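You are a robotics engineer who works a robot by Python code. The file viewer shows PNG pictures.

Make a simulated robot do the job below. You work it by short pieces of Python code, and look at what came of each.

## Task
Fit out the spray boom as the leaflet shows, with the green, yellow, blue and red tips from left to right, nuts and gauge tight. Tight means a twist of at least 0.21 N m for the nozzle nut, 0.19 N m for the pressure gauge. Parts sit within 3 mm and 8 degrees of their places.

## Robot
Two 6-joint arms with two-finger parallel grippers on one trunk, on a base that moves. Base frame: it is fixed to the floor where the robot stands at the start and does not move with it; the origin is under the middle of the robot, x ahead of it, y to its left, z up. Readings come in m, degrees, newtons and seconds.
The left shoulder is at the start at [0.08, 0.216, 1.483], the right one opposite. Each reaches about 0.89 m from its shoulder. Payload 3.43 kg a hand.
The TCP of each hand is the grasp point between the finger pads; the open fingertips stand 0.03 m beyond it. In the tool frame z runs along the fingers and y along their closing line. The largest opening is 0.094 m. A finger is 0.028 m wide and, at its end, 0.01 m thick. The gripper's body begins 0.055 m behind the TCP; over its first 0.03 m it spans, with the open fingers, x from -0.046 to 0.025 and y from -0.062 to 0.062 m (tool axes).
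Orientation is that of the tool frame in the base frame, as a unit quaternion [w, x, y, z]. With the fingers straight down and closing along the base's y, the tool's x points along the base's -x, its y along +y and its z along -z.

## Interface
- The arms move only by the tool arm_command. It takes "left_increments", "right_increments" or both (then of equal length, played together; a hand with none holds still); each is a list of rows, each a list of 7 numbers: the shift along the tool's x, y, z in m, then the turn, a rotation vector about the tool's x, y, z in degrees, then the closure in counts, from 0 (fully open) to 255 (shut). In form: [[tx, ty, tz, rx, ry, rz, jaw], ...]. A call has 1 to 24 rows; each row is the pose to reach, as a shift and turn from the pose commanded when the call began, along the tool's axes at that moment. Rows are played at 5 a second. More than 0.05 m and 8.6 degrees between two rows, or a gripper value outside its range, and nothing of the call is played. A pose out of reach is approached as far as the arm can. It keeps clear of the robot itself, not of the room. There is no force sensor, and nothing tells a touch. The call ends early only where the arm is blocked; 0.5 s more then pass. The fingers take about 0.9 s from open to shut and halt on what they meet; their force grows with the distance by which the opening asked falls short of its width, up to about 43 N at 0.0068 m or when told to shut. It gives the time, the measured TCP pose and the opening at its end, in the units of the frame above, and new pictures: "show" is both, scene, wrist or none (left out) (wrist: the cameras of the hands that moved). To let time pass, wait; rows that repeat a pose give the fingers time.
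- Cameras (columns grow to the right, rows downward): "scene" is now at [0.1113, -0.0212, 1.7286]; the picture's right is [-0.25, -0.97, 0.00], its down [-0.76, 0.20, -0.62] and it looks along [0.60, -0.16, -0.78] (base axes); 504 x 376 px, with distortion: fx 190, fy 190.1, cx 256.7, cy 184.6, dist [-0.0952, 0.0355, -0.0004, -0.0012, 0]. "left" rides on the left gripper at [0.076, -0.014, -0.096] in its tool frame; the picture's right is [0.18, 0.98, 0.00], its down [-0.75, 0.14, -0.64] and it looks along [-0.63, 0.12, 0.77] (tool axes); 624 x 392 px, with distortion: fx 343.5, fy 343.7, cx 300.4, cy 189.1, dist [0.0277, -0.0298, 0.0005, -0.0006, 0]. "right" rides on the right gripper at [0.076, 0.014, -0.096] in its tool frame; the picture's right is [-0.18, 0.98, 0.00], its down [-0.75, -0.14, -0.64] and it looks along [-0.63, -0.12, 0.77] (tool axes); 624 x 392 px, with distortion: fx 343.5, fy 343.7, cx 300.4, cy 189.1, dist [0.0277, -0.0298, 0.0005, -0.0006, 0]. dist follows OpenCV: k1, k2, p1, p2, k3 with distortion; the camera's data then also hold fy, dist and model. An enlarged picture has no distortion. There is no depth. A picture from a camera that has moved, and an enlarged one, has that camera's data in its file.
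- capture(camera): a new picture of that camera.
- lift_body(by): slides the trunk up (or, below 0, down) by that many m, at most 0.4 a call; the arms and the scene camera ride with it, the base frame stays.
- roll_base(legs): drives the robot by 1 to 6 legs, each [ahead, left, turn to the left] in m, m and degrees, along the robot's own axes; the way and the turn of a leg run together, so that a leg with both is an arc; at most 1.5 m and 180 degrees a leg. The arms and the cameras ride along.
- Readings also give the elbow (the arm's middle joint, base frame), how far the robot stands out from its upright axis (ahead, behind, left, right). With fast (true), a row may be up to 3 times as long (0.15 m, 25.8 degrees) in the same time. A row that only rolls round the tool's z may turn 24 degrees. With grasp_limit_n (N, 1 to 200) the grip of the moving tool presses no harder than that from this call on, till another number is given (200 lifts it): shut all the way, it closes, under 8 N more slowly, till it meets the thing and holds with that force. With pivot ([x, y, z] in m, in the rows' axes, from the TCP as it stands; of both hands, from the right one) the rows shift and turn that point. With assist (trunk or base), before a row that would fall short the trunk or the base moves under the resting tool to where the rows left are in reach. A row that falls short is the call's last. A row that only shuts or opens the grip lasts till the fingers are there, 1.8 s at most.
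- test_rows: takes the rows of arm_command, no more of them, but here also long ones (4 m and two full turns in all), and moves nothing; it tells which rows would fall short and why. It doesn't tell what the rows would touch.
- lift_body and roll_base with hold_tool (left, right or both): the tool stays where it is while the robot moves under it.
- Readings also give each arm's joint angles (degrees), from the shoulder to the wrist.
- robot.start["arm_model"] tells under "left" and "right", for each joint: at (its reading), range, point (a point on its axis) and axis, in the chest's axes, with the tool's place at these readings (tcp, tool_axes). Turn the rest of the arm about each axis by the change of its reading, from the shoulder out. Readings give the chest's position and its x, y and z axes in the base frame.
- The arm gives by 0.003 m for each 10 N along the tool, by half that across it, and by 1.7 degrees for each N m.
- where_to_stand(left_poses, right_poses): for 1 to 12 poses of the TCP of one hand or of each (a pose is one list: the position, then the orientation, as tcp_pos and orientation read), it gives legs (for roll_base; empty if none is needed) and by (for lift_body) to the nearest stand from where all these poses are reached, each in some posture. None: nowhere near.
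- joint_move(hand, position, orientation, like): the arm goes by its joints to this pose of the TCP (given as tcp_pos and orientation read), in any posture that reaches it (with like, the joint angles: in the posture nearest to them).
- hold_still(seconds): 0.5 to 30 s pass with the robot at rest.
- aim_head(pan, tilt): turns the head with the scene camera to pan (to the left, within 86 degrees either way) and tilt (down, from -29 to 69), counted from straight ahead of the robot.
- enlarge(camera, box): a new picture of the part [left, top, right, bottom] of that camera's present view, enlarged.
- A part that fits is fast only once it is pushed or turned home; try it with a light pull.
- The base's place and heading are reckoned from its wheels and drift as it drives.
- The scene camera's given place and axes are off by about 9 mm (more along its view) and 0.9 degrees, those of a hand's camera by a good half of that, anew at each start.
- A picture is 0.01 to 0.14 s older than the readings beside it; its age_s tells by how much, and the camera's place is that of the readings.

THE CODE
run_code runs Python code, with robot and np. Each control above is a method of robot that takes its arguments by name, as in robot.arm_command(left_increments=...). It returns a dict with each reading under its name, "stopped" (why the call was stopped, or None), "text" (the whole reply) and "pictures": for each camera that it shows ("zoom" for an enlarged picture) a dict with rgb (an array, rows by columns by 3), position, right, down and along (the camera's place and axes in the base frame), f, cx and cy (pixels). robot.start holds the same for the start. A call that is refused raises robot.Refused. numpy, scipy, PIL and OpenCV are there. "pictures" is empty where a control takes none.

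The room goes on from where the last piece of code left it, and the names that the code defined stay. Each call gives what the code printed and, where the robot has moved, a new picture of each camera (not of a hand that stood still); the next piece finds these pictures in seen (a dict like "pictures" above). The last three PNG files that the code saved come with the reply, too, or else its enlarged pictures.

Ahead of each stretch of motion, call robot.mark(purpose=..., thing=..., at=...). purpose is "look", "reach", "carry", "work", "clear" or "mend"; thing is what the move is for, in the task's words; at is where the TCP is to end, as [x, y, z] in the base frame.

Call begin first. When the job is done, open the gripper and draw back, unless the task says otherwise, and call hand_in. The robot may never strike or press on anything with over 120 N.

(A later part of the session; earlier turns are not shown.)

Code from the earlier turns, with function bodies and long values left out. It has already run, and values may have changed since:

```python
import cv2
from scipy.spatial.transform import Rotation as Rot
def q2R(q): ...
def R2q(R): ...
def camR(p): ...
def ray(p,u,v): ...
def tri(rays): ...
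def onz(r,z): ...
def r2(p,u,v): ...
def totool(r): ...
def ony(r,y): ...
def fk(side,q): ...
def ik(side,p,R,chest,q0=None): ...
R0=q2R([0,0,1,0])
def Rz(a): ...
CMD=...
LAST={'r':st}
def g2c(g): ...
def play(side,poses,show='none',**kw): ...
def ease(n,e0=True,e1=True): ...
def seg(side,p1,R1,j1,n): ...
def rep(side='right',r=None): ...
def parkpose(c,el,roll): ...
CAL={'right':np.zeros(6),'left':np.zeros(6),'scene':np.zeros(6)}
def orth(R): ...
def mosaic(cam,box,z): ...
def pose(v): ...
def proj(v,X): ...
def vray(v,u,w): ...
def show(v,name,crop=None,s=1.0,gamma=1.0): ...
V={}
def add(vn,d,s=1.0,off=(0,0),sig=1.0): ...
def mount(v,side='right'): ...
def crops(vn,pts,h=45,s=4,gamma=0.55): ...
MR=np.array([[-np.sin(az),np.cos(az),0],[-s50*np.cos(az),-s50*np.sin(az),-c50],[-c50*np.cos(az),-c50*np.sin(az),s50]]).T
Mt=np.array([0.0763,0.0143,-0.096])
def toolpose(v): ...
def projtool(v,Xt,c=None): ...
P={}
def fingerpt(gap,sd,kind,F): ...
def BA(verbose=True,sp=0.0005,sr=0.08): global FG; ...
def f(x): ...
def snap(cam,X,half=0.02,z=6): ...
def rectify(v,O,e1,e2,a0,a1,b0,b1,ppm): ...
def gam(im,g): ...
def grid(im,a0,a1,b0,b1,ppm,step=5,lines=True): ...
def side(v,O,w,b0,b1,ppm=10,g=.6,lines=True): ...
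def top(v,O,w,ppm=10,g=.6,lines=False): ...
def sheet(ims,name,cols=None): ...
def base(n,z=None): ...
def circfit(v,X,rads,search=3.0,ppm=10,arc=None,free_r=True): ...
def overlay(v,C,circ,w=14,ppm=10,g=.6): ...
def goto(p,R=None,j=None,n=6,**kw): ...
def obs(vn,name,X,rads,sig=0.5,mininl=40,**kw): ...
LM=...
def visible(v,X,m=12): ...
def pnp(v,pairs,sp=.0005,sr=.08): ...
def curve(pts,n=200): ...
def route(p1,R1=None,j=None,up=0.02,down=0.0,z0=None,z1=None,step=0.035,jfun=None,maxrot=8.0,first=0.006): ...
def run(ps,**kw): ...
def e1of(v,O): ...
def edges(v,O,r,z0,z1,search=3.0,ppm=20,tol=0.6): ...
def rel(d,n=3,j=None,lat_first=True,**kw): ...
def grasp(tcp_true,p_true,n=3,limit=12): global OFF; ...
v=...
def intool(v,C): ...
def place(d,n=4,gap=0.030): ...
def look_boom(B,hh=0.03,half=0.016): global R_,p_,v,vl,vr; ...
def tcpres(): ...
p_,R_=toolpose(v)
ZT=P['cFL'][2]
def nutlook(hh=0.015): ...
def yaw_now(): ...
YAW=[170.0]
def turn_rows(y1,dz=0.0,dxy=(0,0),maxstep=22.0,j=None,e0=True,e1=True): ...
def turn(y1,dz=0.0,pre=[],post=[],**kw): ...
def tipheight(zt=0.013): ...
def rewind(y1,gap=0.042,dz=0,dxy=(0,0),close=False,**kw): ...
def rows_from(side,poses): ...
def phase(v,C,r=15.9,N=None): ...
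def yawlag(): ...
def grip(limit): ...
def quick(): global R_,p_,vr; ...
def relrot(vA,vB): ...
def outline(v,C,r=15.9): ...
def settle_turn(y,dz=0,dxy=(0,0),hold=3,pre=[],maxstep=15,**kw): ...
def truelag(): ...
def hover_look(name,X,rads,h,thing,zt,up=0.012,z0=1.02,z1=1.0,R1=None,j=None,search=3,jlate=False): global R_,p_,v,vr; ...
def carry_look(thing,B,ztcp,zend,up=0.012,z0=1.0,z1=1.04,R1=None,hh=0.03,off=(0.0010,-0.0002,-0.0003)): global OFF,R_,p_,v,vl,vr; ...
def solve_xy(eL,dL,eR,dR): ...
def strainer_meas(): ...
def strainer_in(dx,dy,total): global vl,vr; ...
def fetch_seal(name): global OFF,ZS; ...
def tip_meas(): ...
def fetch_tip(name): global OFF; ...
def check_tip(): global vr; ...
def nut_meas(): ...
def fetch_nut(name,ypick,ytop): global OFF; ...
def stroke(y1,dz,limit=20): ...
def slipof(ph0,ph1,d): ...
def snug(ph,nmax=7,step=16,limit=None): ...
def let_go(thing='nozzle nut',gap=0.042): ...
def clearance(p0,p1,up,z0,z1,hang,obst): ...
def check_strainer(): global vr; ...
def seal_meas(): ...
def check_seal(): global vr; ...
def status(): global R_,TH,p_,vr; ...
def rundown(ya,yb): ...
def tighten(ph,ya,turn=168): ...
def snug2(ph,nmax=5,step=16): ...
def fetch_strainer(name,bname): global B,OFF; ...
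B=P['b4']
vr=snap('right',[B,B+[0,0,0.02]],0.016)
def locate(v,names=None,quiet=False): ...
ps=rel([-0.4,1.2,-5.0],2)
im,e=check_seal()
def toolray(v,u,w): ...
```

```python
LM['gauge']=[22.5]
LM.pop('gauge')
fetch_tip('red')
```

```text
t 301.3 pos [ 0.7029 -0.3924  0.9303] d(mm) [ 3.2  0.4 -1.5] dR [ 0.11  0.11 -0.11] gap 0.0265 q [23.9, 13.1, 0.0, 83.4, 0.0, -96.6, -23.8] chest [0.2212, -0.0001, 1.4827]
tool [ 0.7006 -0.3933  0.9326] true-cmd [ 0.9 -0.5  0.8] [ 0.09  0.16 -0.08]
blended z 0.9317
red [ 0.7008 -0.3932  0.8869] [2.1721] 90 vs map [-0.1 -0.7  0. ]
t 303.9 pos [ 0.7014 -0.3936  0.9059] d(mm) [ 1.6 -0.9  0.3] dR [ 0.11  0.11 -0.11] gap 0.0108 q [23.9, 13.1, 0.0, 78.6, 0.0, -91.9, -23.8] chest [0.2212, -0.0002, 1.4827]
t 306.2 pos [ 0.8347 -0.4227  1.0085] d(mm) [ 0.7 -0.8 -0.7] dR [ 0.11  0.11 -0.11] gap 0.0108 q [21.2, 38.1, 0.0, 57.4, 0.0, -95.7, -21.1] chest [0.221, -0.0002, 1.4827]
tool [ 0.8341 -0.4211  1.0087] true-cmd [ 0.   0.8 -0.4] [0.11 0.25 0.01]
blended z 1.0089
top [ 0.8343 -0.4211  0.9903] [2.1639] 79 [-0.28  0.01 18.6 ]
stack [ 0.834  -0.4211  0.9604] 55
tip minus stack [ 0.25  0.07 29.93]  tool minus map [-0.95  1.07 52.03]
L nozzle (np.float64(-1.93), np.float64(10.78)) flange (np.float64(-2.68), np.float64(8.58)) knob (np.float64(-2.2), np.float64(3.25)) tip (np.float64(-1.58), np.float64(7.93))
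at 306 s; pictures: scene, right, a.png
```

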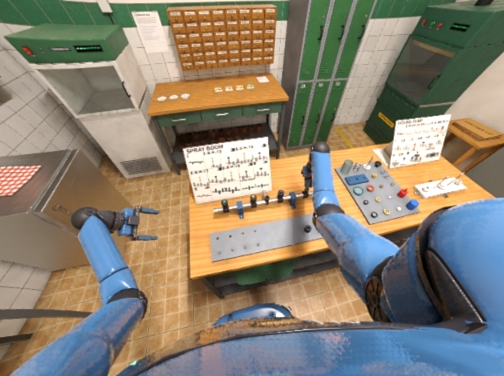

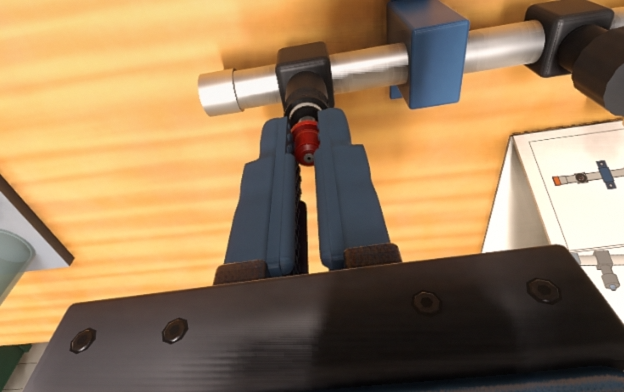

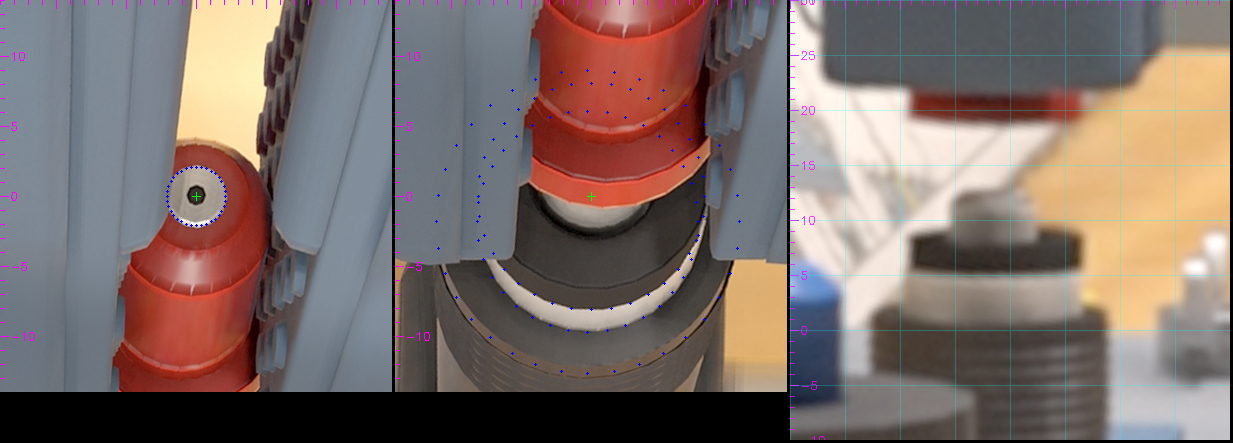

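```python
place([-0.3,0.0,-11.1],3,gap=0.030)
im,e=check_tip();sheet([im],'b.png')
assert np.hypot(e[0],e[1])<1.2
fetch_nut('nutD',73,146)
```

```text
t 307.6 pos [ 0.8354 -0.4217  0.9978] d(mm) [ 1.7  0.2 -0.3] dR [ 0.11  0.11 -0.11] gap 0.0295 q [21.2, 38.2, 0.0, 55.4, 0.0, -93.7, -21.0] chest [0.2213, -0.0002, 1.4827]
tip [ 0.8365 -0.4221  0.9794] 90 stack [ 0.8356 -0.4223  0.9604] 66 [ 0.94  0.22 19.  ]
t 310.4 pos [ 0.656  -0.369   0.9366] d(mm) [ 0.3 -0.8 -0.2] dR [0.09 0.07 0.17] gap 0.0456 q [23.4, 4.8, 0.0, 95.0, 0.1, -99.8, -96.5] chest [0.2213, -0.0002, 1.4827]
used ['sc2t'] res [-0.1  0. ] dev [-0.01 -0.03 -0.  ] [-0.3  0.1 -0.1]
tool [ 0.656  -0.3696  0.9377] true-cmd [ 0.3 -1.4  0.9] [-0.07  0.03  0.12]
nutD [ 0.6564 -0.3693  0.8935] [ 6.2783 15.8334] 114 vs map [-0.3 -1.1  0. ]
t 312.8 pos [ 0.6576 -0.3674  0.9065] d(mm) [1.5 0.5 0.9] dR [0.02 0.16 0.17] gap 0.0314 q [23.2, 4.9, 0.0, 89.3, 0.0, -94.3, -96.2] chest [0.2212, -0.0001, 1.4827]
t 315.8 pos [ 0.8345 -0.4233  1.0205] d(mm) [ 0.5 -1.3 -0.2] dR [-0.08  0.14 -0.08] gap 0.0314 q [21.2, 38.1, 0.0, 59.5, 0.0, -97.8, -167.0] chest [0.2211, -0.0003, 1.4827]
tool [ 0.8343 -0.423   1.0205] true-cmd [ 0.2 -1.  -0.2] [ 0.    0.15 -0.1 ]
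blended z 1.0206
nut [ 0.8338 -0.4226  1.0076] [ 6.3852 15.9987] 107 [-0.55 -0.06 13.  ]
nozzle [ 0.834  -0.4228  0.9569] 32
nut bottom minus nozzle [-0.27  0.22 28.76]  tool minus map [-0.76 -0.8  63.76]
L nozzle (np.float64(-1.53), np.float64(10.73)) tip (np.float64(-1.48), np.float64(5.38)) nut (np.float64(-2.65), np.float64(16.4))
at 316 s; pictures: scene, right, b.png, a.png
```

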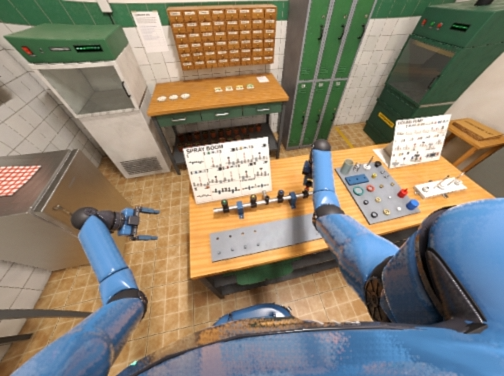

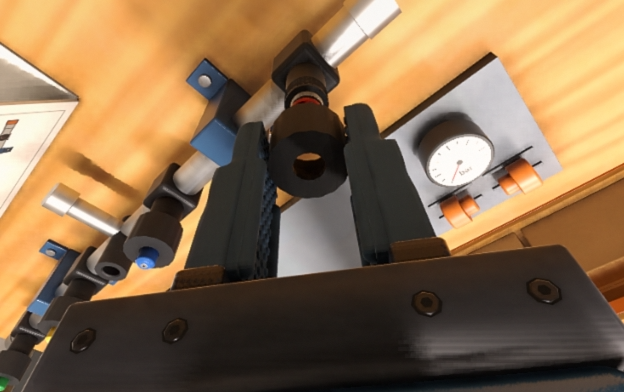

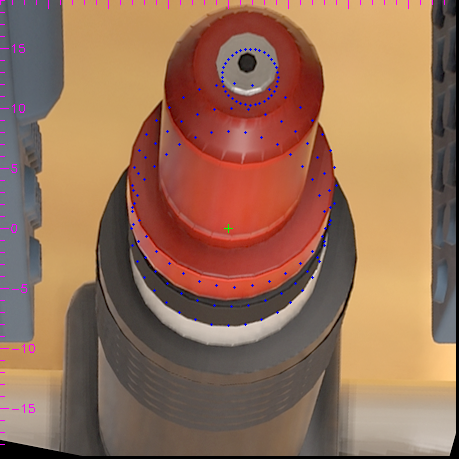

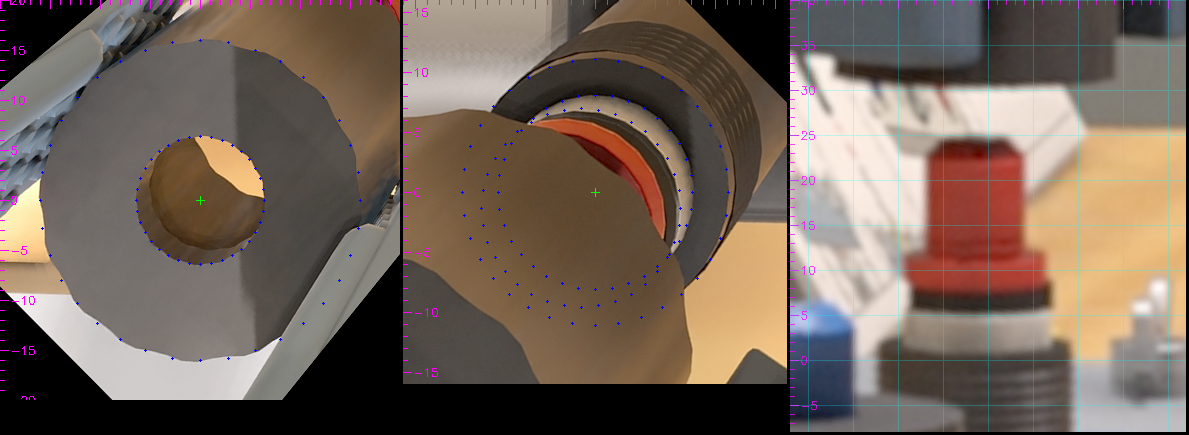

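```python
ps=rel([-0.2,0.0,-35.0],7);run(ps+[ps[-1]])
ZN=0.0125
ph=status()
assert 5.8<TH<7.2
robot.mark(purpose='work',thing='nozzle nut',at=[float(B[0]),float(B[1]),0.983])
ph=rundown(146,-189)
```

```text
t 317.4 pos [ 0.8352 -0.4221  0.9855] d(mm) [ 1.4 -0.1 -0.2] dR [-0.08  0.14 -0.19] gap 0.0316 q [21.2, 38.4, 0.0, 52.9, -0.1, -91.3, -166.9] chest [0.2209, -0.0002, 1.4827]
   yaw 146 tip proud 5.62 in tool [-0.47  0.03 12.5 ] phase (0.159, 19.0) lag [-0.19, -0.22] (np.int64(76), np.int64(90))
Traceback (most recent call last):
  File "code98", line 4, in <module>
    assert 5.8<TH<7.2
           ^^^^^^^^^^
AssertionError
at 317 s; pictures: scene, right, a.png
```

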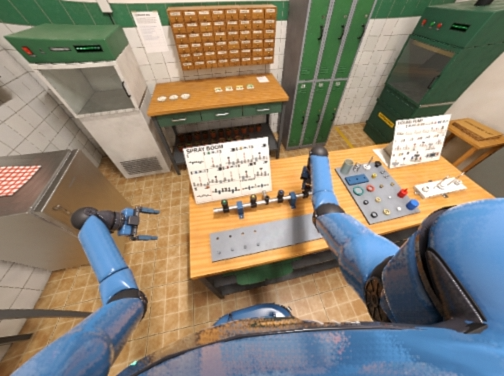

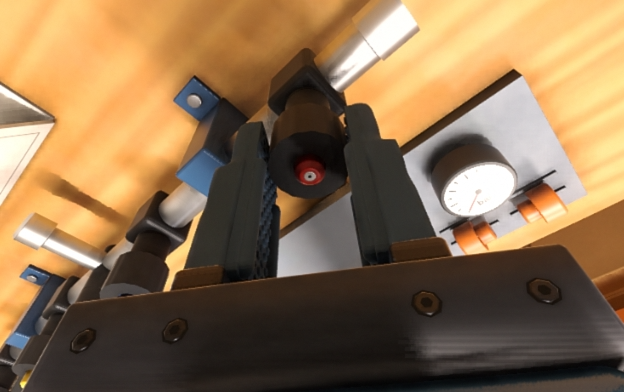

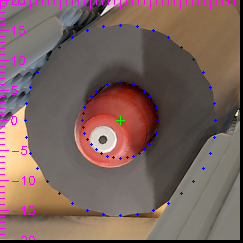

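```python
robot.mark(purpose='work',thing='nozzle nut',at=[float(B[0]),float(B[1]),0.982])
ps=turn_rows(-189,-1.4,maxstep=23.5,j=255)
ps=[(p-[0,0,0.0009*min(1,(i+1)/2)],R,j) for i,(p,R,j) in enumerate(ps)]
run(ps+[ps[-1]],grasp_limit_n=20);YAW[0]=-189
ph=status()
assert TH>6.7
for k in range(2):
    h0=TH
    rewind(146,close=True,dz=0.0,grasp_limit_n=20)
    stroke(-189,-1.35);ph2=status();print('   slip',slipof(ph,ph2,-335));ph=ph2
    assert TH>h0+0.4
```

```text
t 321.0 pos [ 0.8345 -0.4224  0.9839] d(mm) [ 0.7 -0.4  0.5] dR [-0.23  0.02  0.05] gap 0.0313 q [21.2, 38.3, 0.0, 52.6, -0.2, -90.9, 167.9] chest [0.2207, 0.0001, 1.4827]
   yaw -189 tip proud 7.73 in tool [-0.4  -0.06 12.5 ] phase (0.175, 0.0) lag [0.05, 0.03] (np.int64(74), np.int64(90))
t 326.9 pos [ 0.8342 -0.4226  0.9831] d(mm) [ 0.4 -0.6 -0.3] dR [-0.01  0.36 -0.08] gap 0.0312 q [21.1, 38.4, 0.0, 52.4, -0.2, -91.0, -167.0] chest [0.2214, -0.0004, 1.4827]
t 330.5 pos [ 0.8338 -0.4227  0.9812] d(mm) [-0.  -0.7 -0.8] dR [-0.22  0.13  0.05] gap 0.0309 q [21.2, 38.2, 0.0, 52.5, -0.2, -90.7, 167.8] chest [0.2215, -0.0005, 1.4827]
   yaw -189 tip proud 9.28 in tool [-0.96 -0.12 12.5 ] phase (0.184, 2.2) lag [0.05, 0.0] (np.int64(66), np.int64(90))
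   slip -0.3
t 335.8 pos [ 0.8341 -0.4229  0.9816] d(mm) [ 0.3 -0.9 -0.4] dR [-0.03 -0.11 -0.08] gap 0.0302 q [21.2, 38.2, 0.0, 52.7, -0.1, -90.7, -167.0] chest [0.2211, -0.0002, 1.4827]
t 339.5 pos [ 0.8348 -0.4222  0.9825] d(mm) [ 1.  -0.2  1.8] dR [-0.11  0.01  0.05] gap 0.0301 q [21.1, 38.2, 0.0, 52.4, -0.1, -90.5, 167.9] chest [0.2202, -0.0015, 1.4824]
   yaw -189 tip proud 10.15 in tool [-0.57 -0.08 12.5 ] phase (0.152, 4.9) lag [0.05, 0.06] (np.int64(71), np.int64(90))
   slip 0.2
at 339 s; pictures: scene, right, a.png
```

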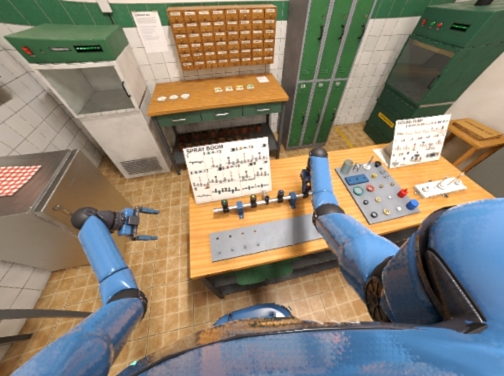

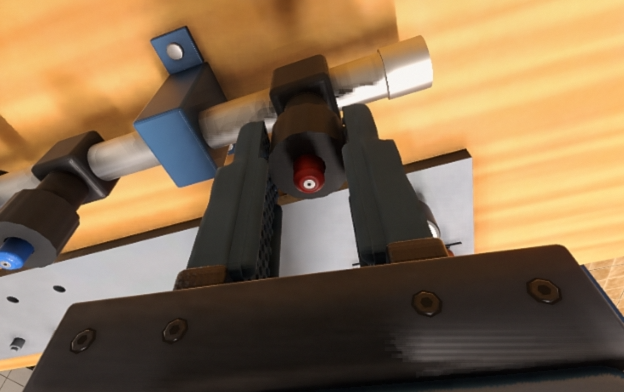

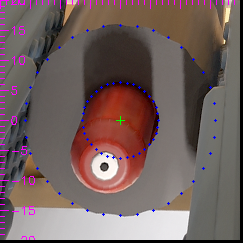

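```python
rewind(146,close=True,dz=0.2,grasp_limit_n=24)
ps=turn_rows(146-180,-0.65,maxstep=20,j=255);r=run(ps+[ps[-1]]);YAW[0]=146-180
ph2=status();print('   slip',slipof(ph,ph2,-180));ph=ph2
def snug2(ph,nmax=5,step=16):
    flat=LAST['r']['right_finger_gap']<0.0304
    for k in range(nmax):
        y=YAW[0]-step;p0,R,_=CMD['right']
        r=run([(p0,Rz(y+step/2)@R0,255),(p0,Rz(y)@R0,255),(p0,Rz(y)@R0,255)]);YAW[0]=y
        ph2=status();mv=(ph2-ph+19)%22.5-19;ph=ph2;g=r['right_finger_gap'];print('   nut moved',round(mv,1),'gap',g)
        if flat and g>0.0305 and mv>-step*0.7: break
        flat=flat or g<0.0304
    return ph
ph=snug2(ph,6)
```

```text
t 345.3 pos [ 0.835  -0.4215  0.9822] d(mm) [1.2 0.5 1.3] dR [-0.08  0.14 -0.08] gap 0.0309 q [21.2, 38.5, 0.0, 51.9, 0.0, -90.5, -167.0] chest [0.2201, 0.0, 1.4831]
t 347.9 pos [ 0.834  -0.423   0.9806] d(mm) [ 0.2 -1.   0.4] dR [-0.08  0.14  0.39] gap 0.0313 q [21.2, 38.4, 0.0, 51.8, -0.1, -90.4, 12.5] chest [0.2201, -0.0001, 1.483]
   yaw -34 tip proud 10.49 in tool [-1.52 -0.06 12.49] phase (0.158, 16.2) lag [0.39, 0.4] (np.int64(50), np.int64(90))
   slip 11.3
t 348.9 pos [ 0.8341 -0.4229  0.9804] d(mm) [ 0.3 -0.9  0.2] dR [0.26 0.01 0.46] gap 0.0301 q [21.2, 38.5, 0.0, 51.8, 0.1, -90.4, 28.5] chest [0.2204, -0.0002, 1.483]
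   yaw -50 tip proud 10.26 in tool [-1.69 -0.09 12.49] phase (0.171, 14.6) lag [0.46, 0.32] (np.int64(71), np.int64(90))
   nut moved -1.6 gap 0.0301
t 349.7 pos [ 0.8344 -0.423   0.9804] d(mm) [ 0.6 -1.   0.2] dR [-0.03  0.16  0.81] gap 0.0302 q [21.2, 38.6, 0.0, 51.6, 0.1, -90.4, 43.9] chest [0.2204, -0.0002, 1.483]
   yaw -66 tip proud 10.17 in tool [-1.42 -0.09 12.49] phase (0.158, 2.0) lag [0.81, 0.94] (np.int64(55), np.int64(90))
   nut moved -12.6 gap 0.0302
t 350.6 pos [ 0.8348 -0.423   0.9803] d(mm) [ 1.  -1.   0.1] dR [0.3  0.35 0.28] gap 0.0315 q [21.2, 38.7, 0.0, 51.4, 0.1, -90.3, 60.6] chest [0.2203, -0.0001, 1.483]
   yaw -82 tip proud 10.01 in tool [-1.63 -0.13 12.49] phase (0.174, 21.6) lag [0.28, 0.22] (np.int64(63), np.int64(90))
   nut moved -2.9 gap 0.0315
at 351 s; pictures: scene, right, a.png
```

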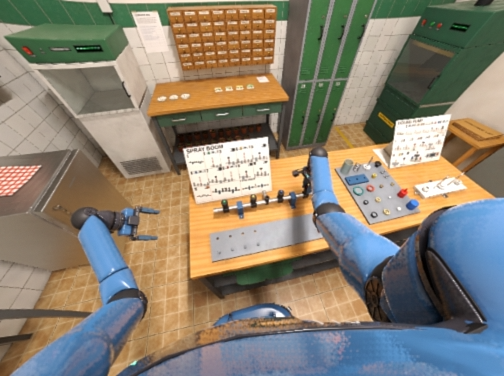

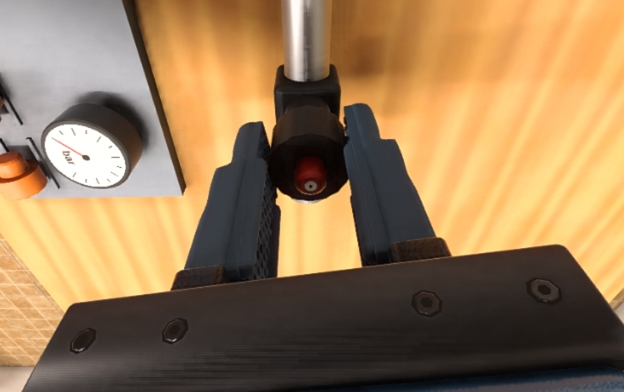

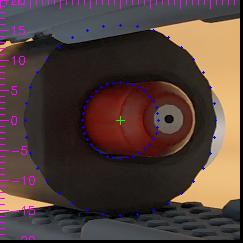

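```python
let_go()
V['R10']=mosaic('right',[0,60,230,260],3)
OFF=np.array([0.0006,-0.0004,0.0003])
G0=P['gauge'].copy();zt=ZT+0.047
C,R,n=hover_look('gauge',G0,[22.5],0.030,'pressure gauge',zt,up=0.032,z0=1.04,z1=0.99,R1=Rz(40)@R0,j=g2c(0.066),jlate=True);YAW[0]=40
C2,R2,n2=circfit(vr,G0,[2.2],search=3);print(C2,R2,n2)
V['R11']=v
sheet([overlay(vr,C,[R[0],2.2],w=30,ppm=7)],'a.png')
```

```text
t 351.4 pos [ 0.8359 -0.4205  0.981 ] d(mm) [2.1 1.5 0.8] dR [ 0.09 -0.08  0.03] gap 0.0424 q [21.2, 38.4, 0.0, 51.7, 0.2, -90.1, 60.9] chest [0.2206, -0.0002, 1.483]
t 355.4 pos [ 0.7045 -0.4539  0.947 ] d(mm) [ 2.1 -0.1 -0.7] dR [0.22 0.08 0.13] gap 0.0662 q [30.7, 18.1, 0.0, 79.1, 0.1, -97.3, -70.8] chest [0.2206, -0.0003, 1.483]
tool [ 0.7029 -0.4557  0.9475] true-cmd [ 0.5 -2.  -0.1] [0.12 0.12 0.16]
blended z 0.9475
gauge [ 0.7027 -0.4552  0.9046] [22.0351] 90 vs map [-0.3 -1.1  0. ]
[ 0.7027 -0.4552  0.9046] [2.2003] 90
at 355 s; pictures: scene, right, a.png
```

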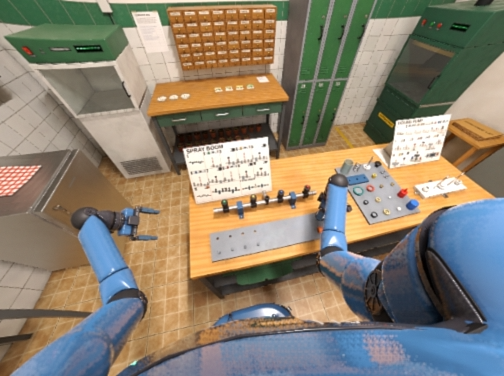

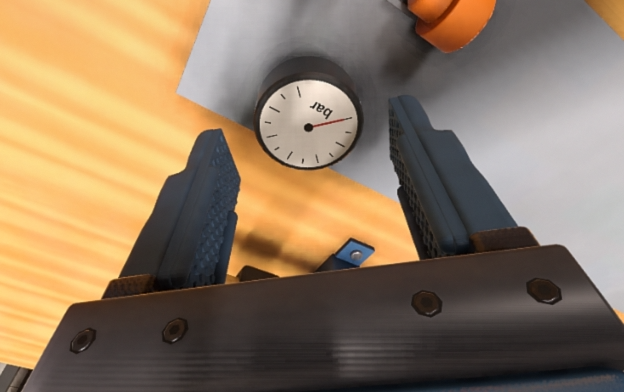

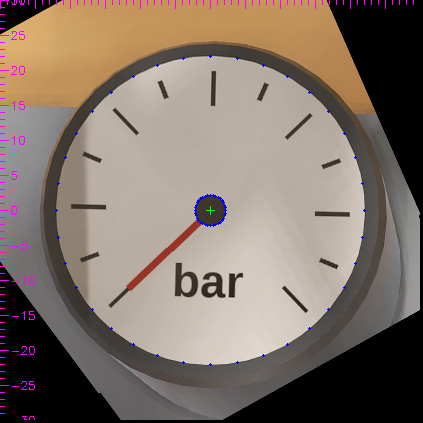

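```python
def route2(p1,ctrl,R1=None,j=None,up=0.02,down=0.0,step=0.035,maxrot=8.0,first=0.006,jfun=None):
    p0,Ra,j0=CMD['right'];R1=Ra if R1 is None else R1;j=j0 if j is None else j
    p1=np.array(p1,float)-OFF;a=p0+[0,0,up];b=p1+[0,0,down]
    C=curve([a]+[np.array(c) for c in ctrl]+[b])
    path=np.vstack([[p0],C,[p1]]);d=np.r_[0,np.cumsum(np.linalg.norm(np.diff(path,axis=0),axis=1)+1e-9)];L=d[-1];sa,sb=d[1],d[-2]
    rv=np.array([0,0,float(R1)]) if np.isscalar(R1) else Rot.from_matrix(R1@Ra.T).as_rotvec(degrees=True)
    ang=np.linalg.norm(rv);ss=np.linspace(0,L,600)
    u=np.clip((ss-sa)/max(sb-sa,1e-6),0,1);w=0.6*u+0.4*(0.5-0.5*np.cos(np.pi*u))
    vmax=np.minimum(step,np.minimum(np.sqrt(first**2+2*0.009*ss),np.sqrt(first**2+2*0.009*(L-ss))))
    vmax=np.minimum(vmax,maxrot/np.maximum(np.gradient(w,ss)*ang,1e-9))
    T=np.r_[0,np.cumsum(np.diff(ss)/((vmax[1:]+vmax[:-1])/2))];n=int(np.ceil(T[-1]));out=[]
    for k in range(1,n+1):
        s=np.interp(k*T[-1]/n,T,ss);p=np.array([np.interp(s,d,path[:,i]) for i in range(3)])
        out.append((p,Rot.from_rotvec(rv*np.interp(s,ss,w),degrees=True).as_matrix()@Ra,j if jfun is None else jfun(s,L)))
    return out
r=grasp([C[0],C[1],zt],p_,n=4,limit=18)
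assert 0.044<r['right_finger_gap']<0.052
B=P['g'];OFF=np.array([0.0007,-0.0003,0.0])
p0=CMD['right'][0]
ps=route2([B[0],B[1],B[2]+0.070],[[p0[0],p0[1],1.01],[0.72,-0.215,1.04],[0.83,-0.21,1.05]],R1=Rz(167)@R0,up=0.022)
print(len(ps))
for p,_,_ in ps: print(p.round(3),[round(float(np.linalg.norm(p[:2]-P[k][:2])),3) for k in ('b2','b3','b4')])
print(robot.test_rows(right_increments=rows_from('right',ps[-24:]))['text'])
```

```text
t 358.1 pos [ 0.7037 -0.4524  0.9189] d(mm) [1.5 0.9 0.7] dR [ 0.11  0.04 -0.01] gap 0.0492 q [30.6, 18.3, 0.0, 73.7, 0.0, -92.1, -70.6] chest [0.2206, -0.0003, 1.483]
19
[ 0.702 -0.453  0.928] [0.341, 0.219, 0.136]
[ 0.702 -0.452  0.947] [0.34, 0.218, 0.136]
[ 0.704 -0.438  0.969] [0.326, 0.206, 0.132]
[ 0.707 -0.418  0.983] [0.307, 0.189, 0.128]
[ 0.711 -0.4    0.992] [0.289, 0.174, 0.127]
[ 0.715 -0.382  1.   ] [0.272, 0.159, 0.127]
[ 0.719 -0.366  1.006] [0.255, 0.146, 0.129]
[ 0.724 -0.35   1.011] [0.239, 0.133, 0.133]
[ 0.729 -0.334  1.016] [0.223, 0.121, 0.138]
[ 0.735 -0.319  1.02 ] [0.206, 0.11, 0.144]
[ 0.741 -0.304  1.024] [0.19, 0.099, 0.151]
[ 0.749 -0.289  1.027] [0.174, 0.09, 0.159]
[ 0.758 -0.274  1.03 ] [0.156, 0.081, 0.167]
[ 0.768 -0.259  1.033] [0.138, 0.074, 0.177]
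[ 0.78  -0.244  1.035] [0.119, 0.07, 0.187]
[ 0.796 -0.229  1.036] [0.098, 0.068, 0.197]
[ 0.817 -0.217  1.034] [0.078, 0.069, 0.206]
[ 0.834 -0.212  1.027] [0.07, 0.07, 0.21]
[ 0.839 -0.212  1.018] [0.07, 0.07, 0.21]
every row is in reach
at 358 s; pictures: scene, right
```

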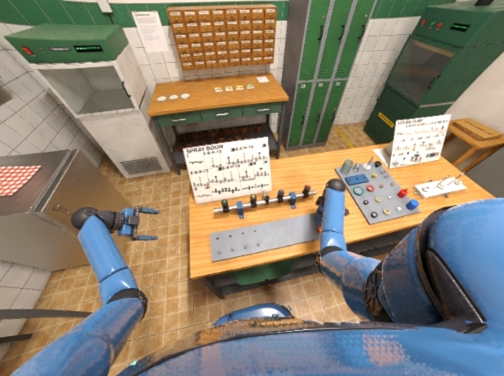

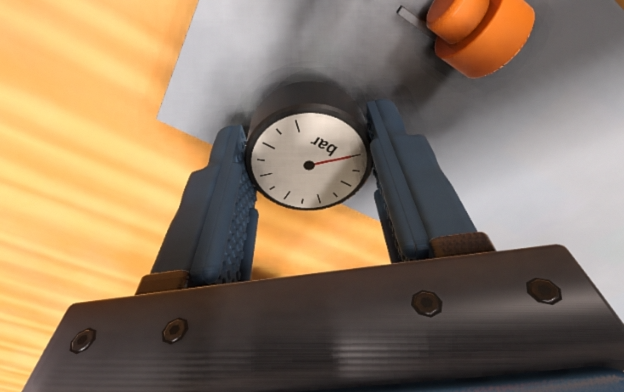

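```python
robot.mark(purpose='carry',thing='pressure gauge',at=[float(B[0]),float(B[1]),1.0])
run(ps+[ps[-1]]);YAW[0]=167
v=mosaic('right',[0,0,624,250],3);p_,R_=locate(v)
vr=snap('right',[B,B+[0,0,0.057]],0.028);vr['dev']=v['dev'];vl=snap('left',[B,B+[0,0,0.04]],0.032)
Cg,Rg,n=circfit(vr,p_+R_@[0,0,0.0138],[22.05,2.2]);print(Cg,Rg,n,intool(vr,Cg))
sheet([top(vr,B,20,10),side(vl,B,30,-12,45,9)],'a.png')
```

```text
t 362.4 pos [ 0.8409 -0.2113  1.0187] d(mm) [1.4 0.5 0.3] dR [0.   0.   0.03] gap 0.049 q [-0.4, 31.6, 0.0, 70.6, 0.0, -102.2, -166.4] chest [0.2205, -0.0003, 1.483]
tool [ 0.8405 -0.2118  1.0195] true-cmd [ 1.  -0.   1.1] [-0.04 -0.05 -0.09]
blended z 1.019
[ 0.8402 -0.2117  1.0052] [22.2145  2.214 ] 180 [-0.33 -0.06 13.8 ]
at 362 s; pictures: scene, right, a.png
```

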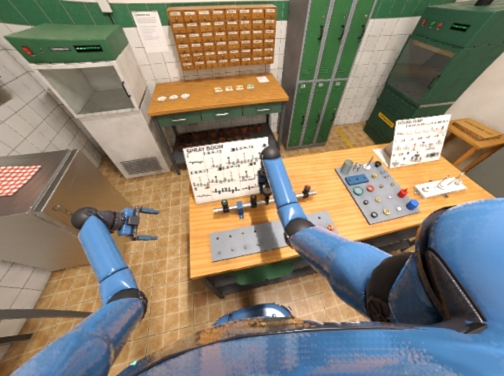

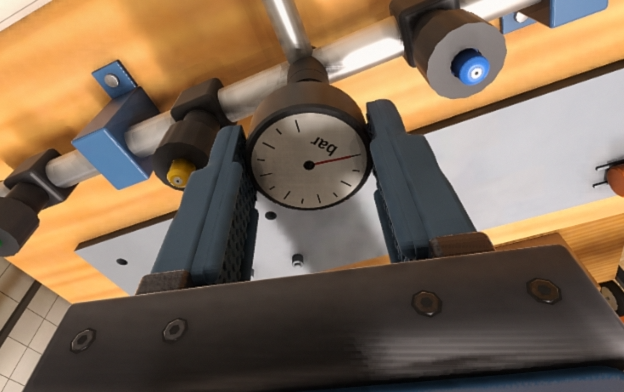

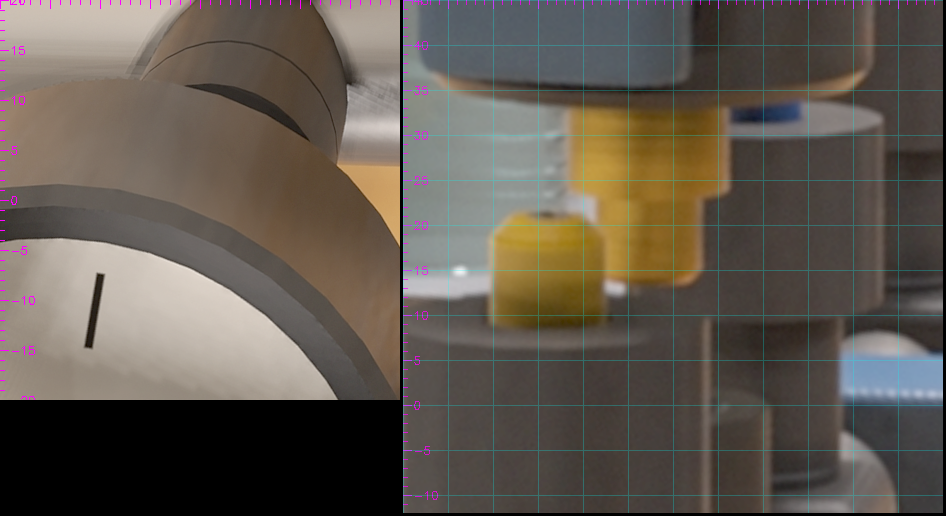

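```python
vr2=snap('right',[B,B-[0,0,0.025]],0.02);vr2['dev']=v['dev']
for vn in ('S0','S2'):
    print(vn,circfit(V[vn],B,[11.3],search=2))
for z0,z1 in [(-16,-12),(-12,-8),(-20,-16),(-24,-20)]: print(z0,edges(vr2,B,11.3,z0,z1,tol=1.5))
o,_=pose(vr2);a=np.degrees(np.arctan2(o[1]-B[1],o[0]-B[0]));print(a,e1of(vr2,B),e1of(vl,B))
print('stem',edges(vl,B,5.9,21,22.5),'hex',edges(vl,B,9,24,29,tol=1))
sheet([side(vr2,B,18,-40,0,10),side(vl,B,18,-14,26,14)],'a.png')
vs=snap('scene',[B,B+[0,0,0.04]],0.05);show(vs,'b.png',s=2)
```

```text
S0 (array([ 0.8393, -0.2119,  0.9484]), array([11.8394]), np.int64(71))
S2 (array([ 0.8393, -0.2116,  0.9484]), array([11.8187]), np.int64(69))
-16 (np.float64(-3.0), np.float64(12.78))
-12 (np.float64(0.82), np.float64(10.53))
-20 (np.float64(-2.48), np.float64(10.33))
-24 (np.float64(-0.7), np.float64(12.1))
-21.0132709697518 [ 0.3586  0.9335 -0.    ] [-0.9907 -0.1364  0.    ]
stem (np.float64(-2.58), np.float64(5.93)) hex (np.float64(-2.53), np.float64(8.83))
at 362 s; pictures: a.png, b.png
```

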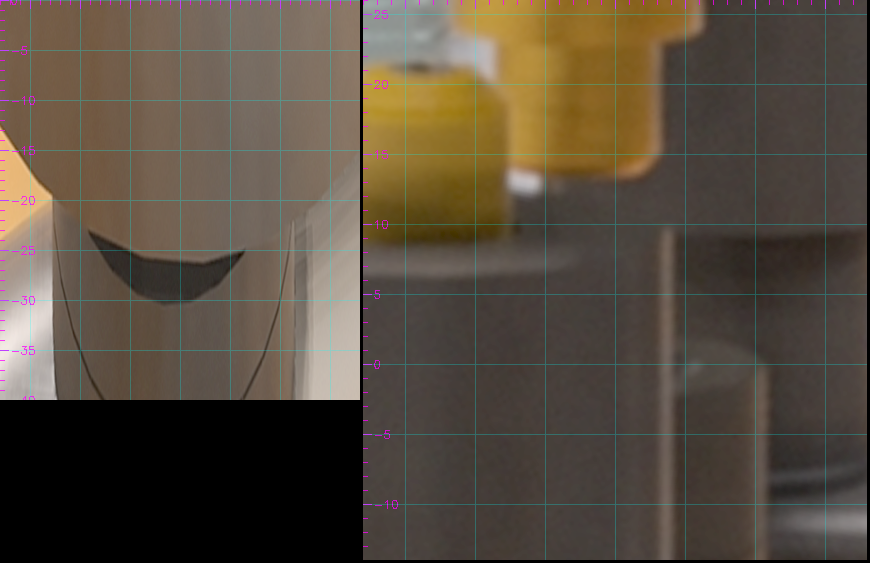

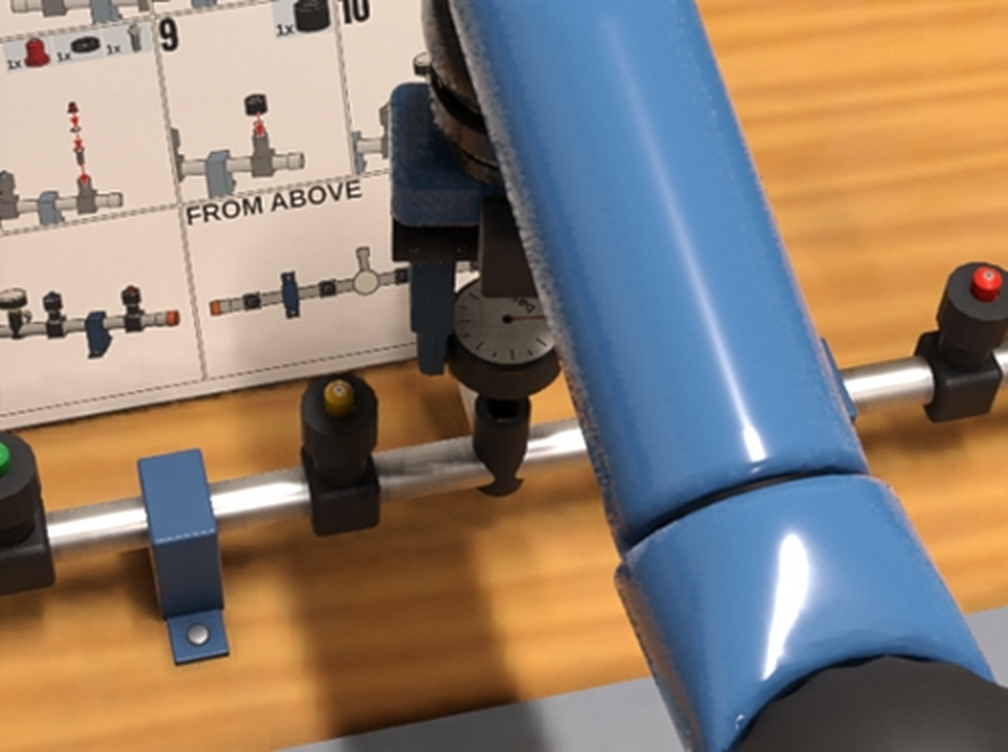

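```python
d=solve_xy(e1of(vl,B),-2.56+1.07,e1of(vr2,B),(Cg-B)@e1of(vr2,B)*1e3+0.7);print(d,B)
ps=rel([-0.8*d[0],-0.7*d[1],-17.5],5);run(ps+[ps[-1]])
def gauge_status(pic=True):
    global vr,vl,p_,R_,GA
    vr=snap('right',[B+[0,0,0.035]],0.030,z=3);p_,R_=toolpose(vr)
    Cg,Rg,n=circfit(vr,p_+R_@[0,0,0.013],[22.05,2.2])
    th=np.radians(np.arange(0,360,0.5));rs=np.arange(5,13,0.5)
    X=Cg+np.stack([rs[None]*np.cos(th)[:,None],rs[None]*np.sin(th)[:,None],0*rs[None]*th[:,None]],-1)/1000
    uv=proj(vr,X).astype(np.float32);im=cv2.remap(vr['rgb'],uv[...,0],uv[...,1],cv2.INTER_LINEAR).astype(float)
    red=((im[...,0]-im[...,1])/(im[...,0]+20)).mean(1);red=np.clip(red-np.median(red),0,None);red[red<red.max()*.4]=0
    GA=np.degrees(np.arctan2((red*np.sin(th)).sum(),(red*np.cos(th)).sum()))
    print('   yaw',YAW[0],'dial in tool',intool(vr,Cg),Rg.round(2),'needle %.1f'%GA,'rel %.1f'%((GA-YAW[0]+180)%360-180),'lag',[float(x) for x in yawlag()])
    vl=snap('left',[B,B+[0,0,0.03]],0.032)
    return side(vl,B,30,-8,38,9)
HG=[gauge_status()];print('hex',edges(vl,B,9,11,15,tol=1));sheet(HG,'a.png')
```

```text
[1.4173 0.6303] [ 0.8402 -0.2121  0.9484]
t 363.7 pos [ 0.8396 -0.2129  1.0018] d(mm) [ 1.2 -0.6  0.9] dR [-0.1   0.13 -0.1 ] gap 0.049 q [-0.3, 31.1, 0.0, 68.3, 0.0, -99.4, -166.4] chest [0.2206, -0.0002, 1.483]
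   yaw 167 dial in tool [ 0.29  0.   13.  ] [22.07  2.16] needle -99.6 rel 93.4 lag [-0.1, -0.33]
hex (np.float64(-0.15), np.float64(8.0))
at 364 s; pictures: scene, right, a.png
```

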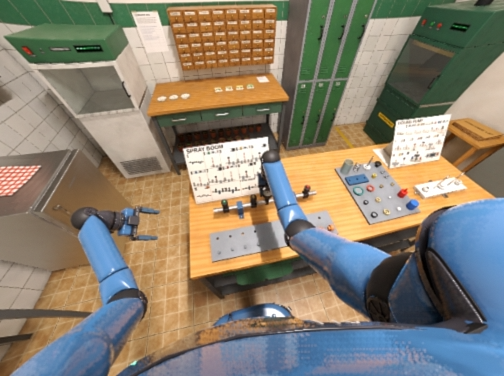

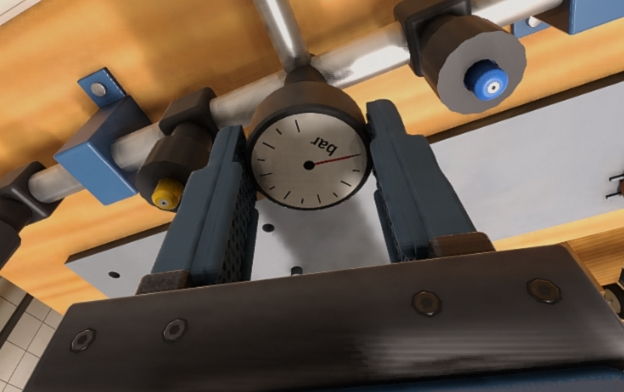

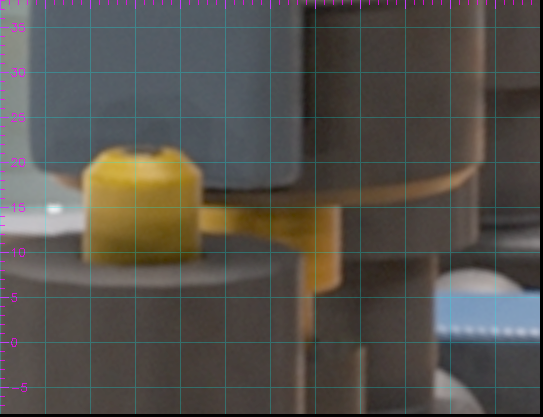

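```python
robot.mark(purpose='work',thing='pressure gauge',at=[float(B[0]),float(B[1]),0.995])
ps=turn_rows(-167,-1.5,maxstep=23.5,j=255)
ps=[(p-[0,0,0.002*min(1,(i+1)/3)],R,j) for i,(p,R,j) in enumerate(ps)]
run(ps+[ps[-1]],grasp_limit_n=18);YAW[0]=-167
HG.append(gauge_status());sheet(HG[-2:],'a.png')
```

```text
t 367.3 pos [ 0.8401 -0.2126  0.999 ] d(mm) [ 1.7 -0.3  1.6] dR [-0.25  0.2  -0.03] gap 0.049 q [-0.3, 31.1, 0.0, 67.8, -0.1, -99.0, 167.5] chest [0.2204, -0.0004, 1.483]
   yaw -167 dial in tool [ 0.31  0.04 13.  ] [22.    2.16] needle -72.9 rel 94.1 lag [-0.03, 0.0]
at 367 s; pictures: scene, right, a.png
```

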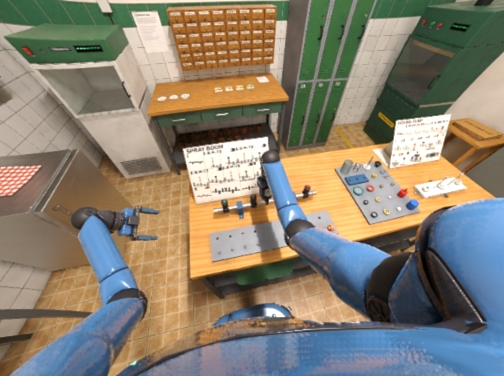

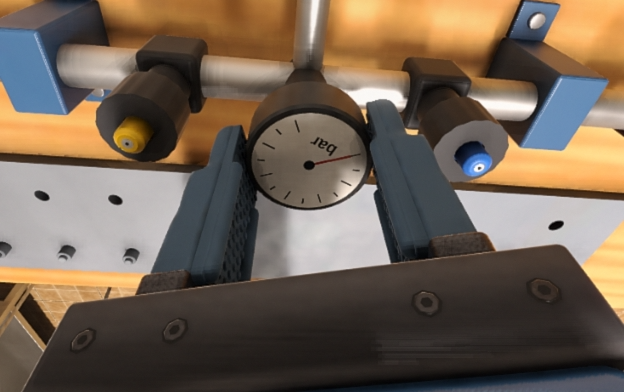

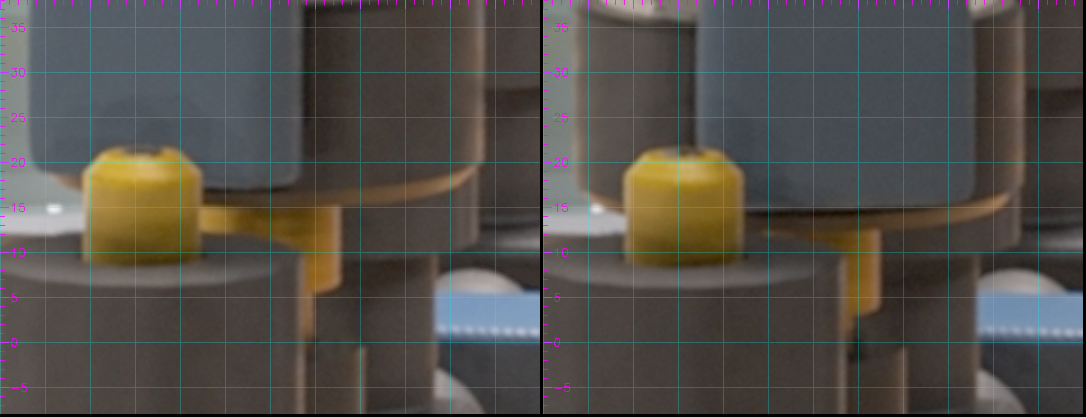

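```python
rewind(167,gap=0.060,close=True,dz=0.3,grasp_limit_n=18)
g0=GA
stroke(-167,-1.35,limit=18)
HG.append(gauge_status());print('turned',(GA-g0+0)%360-360);sheet(HG[-2:],'a.png')
```

```text
t 372.8 pos [ 0.84   -0.2137  0.9971] d(mm) [ 1.6 -1.4 -0.6] dR [-0.13 -0.1  -0.21] gap 0.0485 q [-0.4, 31.0, 0.0, 67.9, -0.2, -98.8, -166.4] chest [0.2223, -0.0009, 1.482]
t 376.3 pos [ 0.84   -0.2131  0.9965] d(mm) [ 1.6 -0.8  0.1] dR [-0.09 -0.24 -0.03] gap 0.0487 q [-0.3, 30.9, 0.0, 67.7, 0.0, -98.4, 167.3] chest [0.2219, -0.0007, 1.4821]
   yaw -167 dial in tool [-0.93 -0.11 13.  ] [22.25  2.2 ] needle -46.1 rel 120.9 lag [-0.03, 0.02]
turned -333.2420565143957
at 376 s; pictures: scene, a.png
```

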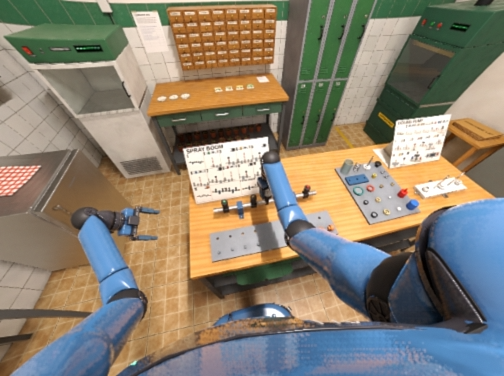

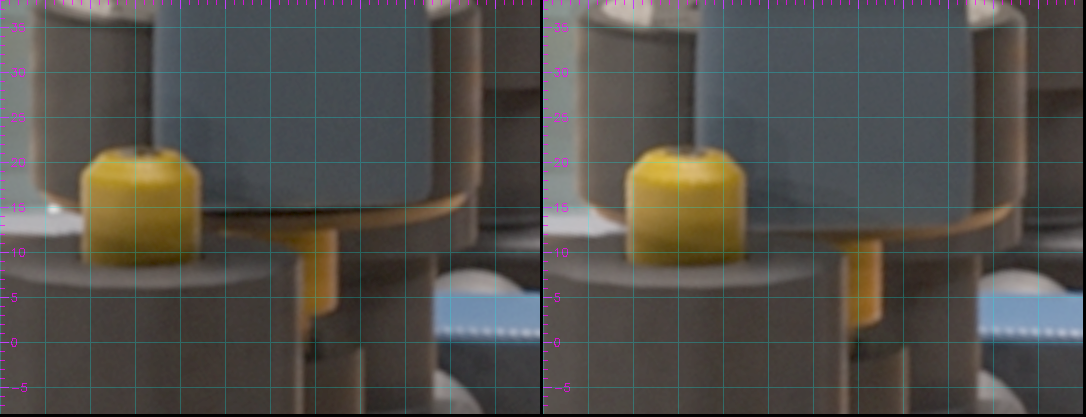

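```python
rewind(167,gap=0.060,close=True,dz=0.3,grasp_limit_n=18)
g0=GA
stroke(-167,-1.25,limit=18)
HG.append(gauge_status());print('turned',(GA-g0-10)%360-350);sheet(HG[-2:],'a.png')
```

```text
t 382.1 pos [ 0.8388 -0.2114  0.9966] d(mm) [ 0.4  0.9 -0.1] dR [0.   0.   0.03] gap 0.0485 q [-0.3, 31.0, 0.0, 67.5, 0.0, -98.6, -166.8] chest [0.2219, -0.0008, 1.482]
t 385.8 pos [ 0.8396 -0.2128  0.9949] d(mm) [ 1.2 -0.5 -0.5] dR [-0.25  0.2  -0.03] gap 0.0485 q [-0.3, 31.1, 0.0, 67.2, -0.1, -98.4, 167.4] chest [0.222, -0.0007, 1.482]
   yaw -167 dial in tool [-0.37 -0.13 13.  ] [22.3  2.2] needle -20.3 rel 146.7 lag [-0.03, 0.02]
turned -334.2355843323954
at 386 s; pictures: scene, a.png
```

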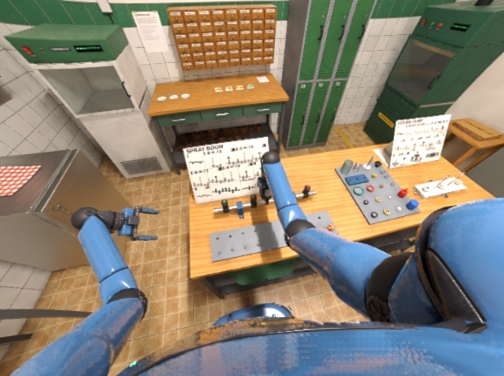

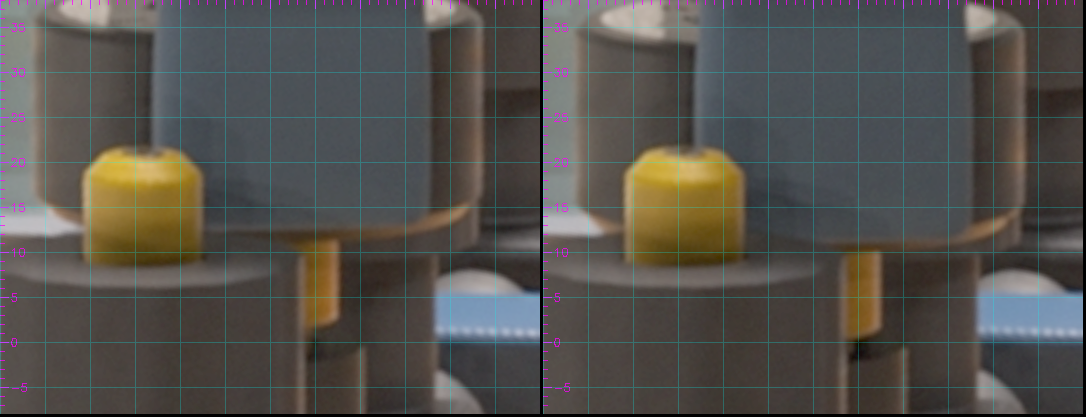

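```python
rewind(167,gap=0.060,close=True,dz=0.2,grasp_limit_n=20)
for y in (-13,-167):
    g0=GA;d=y-YAW[0]
    stroke(y,1.33*d/360,limit=20)
    HG.append(gauge_status());turned=(GA-g0-10)%360-350;print('asked',d,'turned',turned)
    if turned-d>12: break
sheet(HG[-2:],'a.png')
```

```text
t 391.3 pos [ 0.8402 -0.2116  0.9966] d(mm) [1.8 0.7 1. ] dR [0.03 0.23 0.26] gap 0.0485 q [-0.3, 31.2, 0.0, 67.2, 0.0, -98.6, -166.8] chest [0.2222, -0.0008, 1.482]
t 393.6 pos [ 0.8416 -0.2109  0.9958] d(mm) [3.2 1.4 0.8] dR [-0.01 -0.11 -0.33] gap 0.0485 q [-0.3, 31.0, 0.0, 67.5, 0.0, -98.4, 13.7] chest [0.2228, -0.0011, 1.482]
   yaw -13 dial in tool [-0.1  -0.01 13.  ] [21.98  2.19] needle 158.9 rel 171.9 lag [-0.33, -0.36]
asked -180 turned -180.74245220694124
t 395.5 pos [ 0.8411 -0.2109  0.9953] d(mm) [2.7 1.4 0.9] dR [-0.01  0.11 -0.14] gap 0.0485 q [-0.3, 31.1, 0.0, 67.3, -0.1, -98.4, 167.6] chest [0.2224, -0.0008, 1.482]
   yaw -167 dial in tool [-0.09  0.01 13.  ] [21.99  2.17] needle 5.1 rel 172.1 lag [-0.14, -0.09]
asked -154 turned -153.78871146200692
at 396 s; pictures: scene, a.png
```

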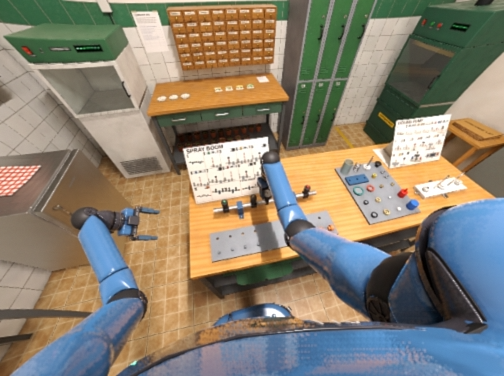

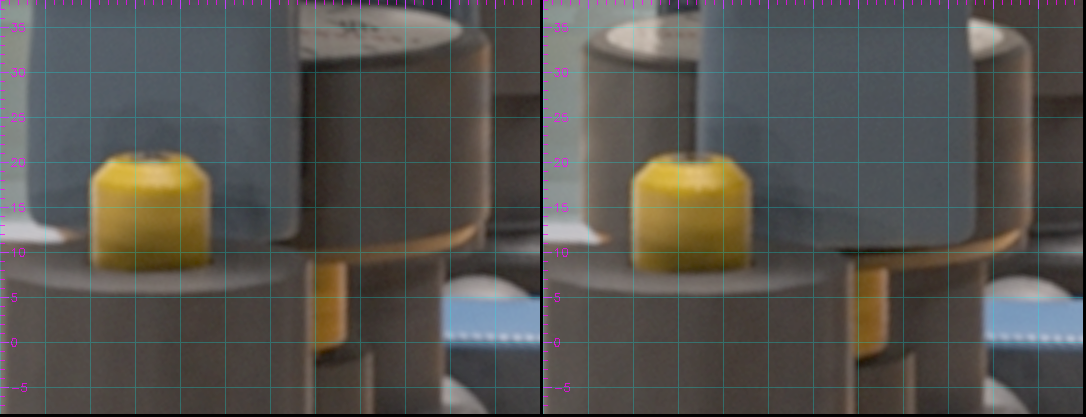

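```python
rewind(140,gap=0.060,close=True,dz=0.2,grasp_limit_n=20)
for d in (-90,-60,-45,-45,-45):
    g0=GA;y=YAW[0]+d
    ps=turn_rows(y,1.33*d/360*0.6,maxstep=16,j=255);run(ps+[ps[-1]]);YAW[0]=y
    HG.append(gauge_status());turned=(GA-g0-10)%360-350;print('asked',d,'turned',turned)
    if turned-d>10: break
sheet(HG[-2:],'a.png')
TIPS={'tip1':[2.1],'tip2':[2.1],'tip3':[2.1],'tip4':[2.1]}
for i in (1,2,3,4): P['tip%d'%i]=P['b%d'%i]+[0,0,.0218]
truelag()
```

```text
t 400.8 pos [ 0.8402 -0.2116  0.9945] d(mm) [ 1.8  0.7 -0.1] dR [-0.03  0.25 -0.24] gap 0.0489 q [-0.4, 31.2, 0.0, 67.0, -0.1, -98.5, -139.4] chest [0.2219, -0.0005, 1.4828]
t 402.6 pos [ 0.8416 -0.2115  0.9948] d(mm) [3.2 0.8 0.4] dR [ 0.21  0.1  -0.2 ] gap 0.0492 q [-0.3, 31.3, 0.0, 66.9, 0.1, -98.3, -49.6] chest [0.2218, 0.0, 1.4823]
   yaw 50 dial in tool [ 0.67  0.04 13.  ] [21.96  2.19] needle -84.7 rel -134.7 lag [-0.2, -0.01]
asked -90 turned -89.86382647377775
t 404.0 pos [ 0.8395 -0.2123  0.9953] d(mm) [ 1.1 -0.   1.1] dR [-0.02 -0.23  0.48] gap 0.0492 q [-0.3, 30.9, 0.0, 67.7, 0.0, -98.3, 9.9] chest [0.2215, -0.0004, 1.4823]
   yaw -10 dial in tool [-0.37 -0.02 13.  ] [21.82  2.18] needle -116.4 rel -106.4 lag [0.48, 0.52]
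asked -60 turned -31.702943485777837
 true [ 0.8398 -0.2117  0.9943] [-0.26  0.01  1.72] ['sc2t', 'tip2', 'tip3'] 0.2
at 404 s; pictures: scene, right, a.png
```

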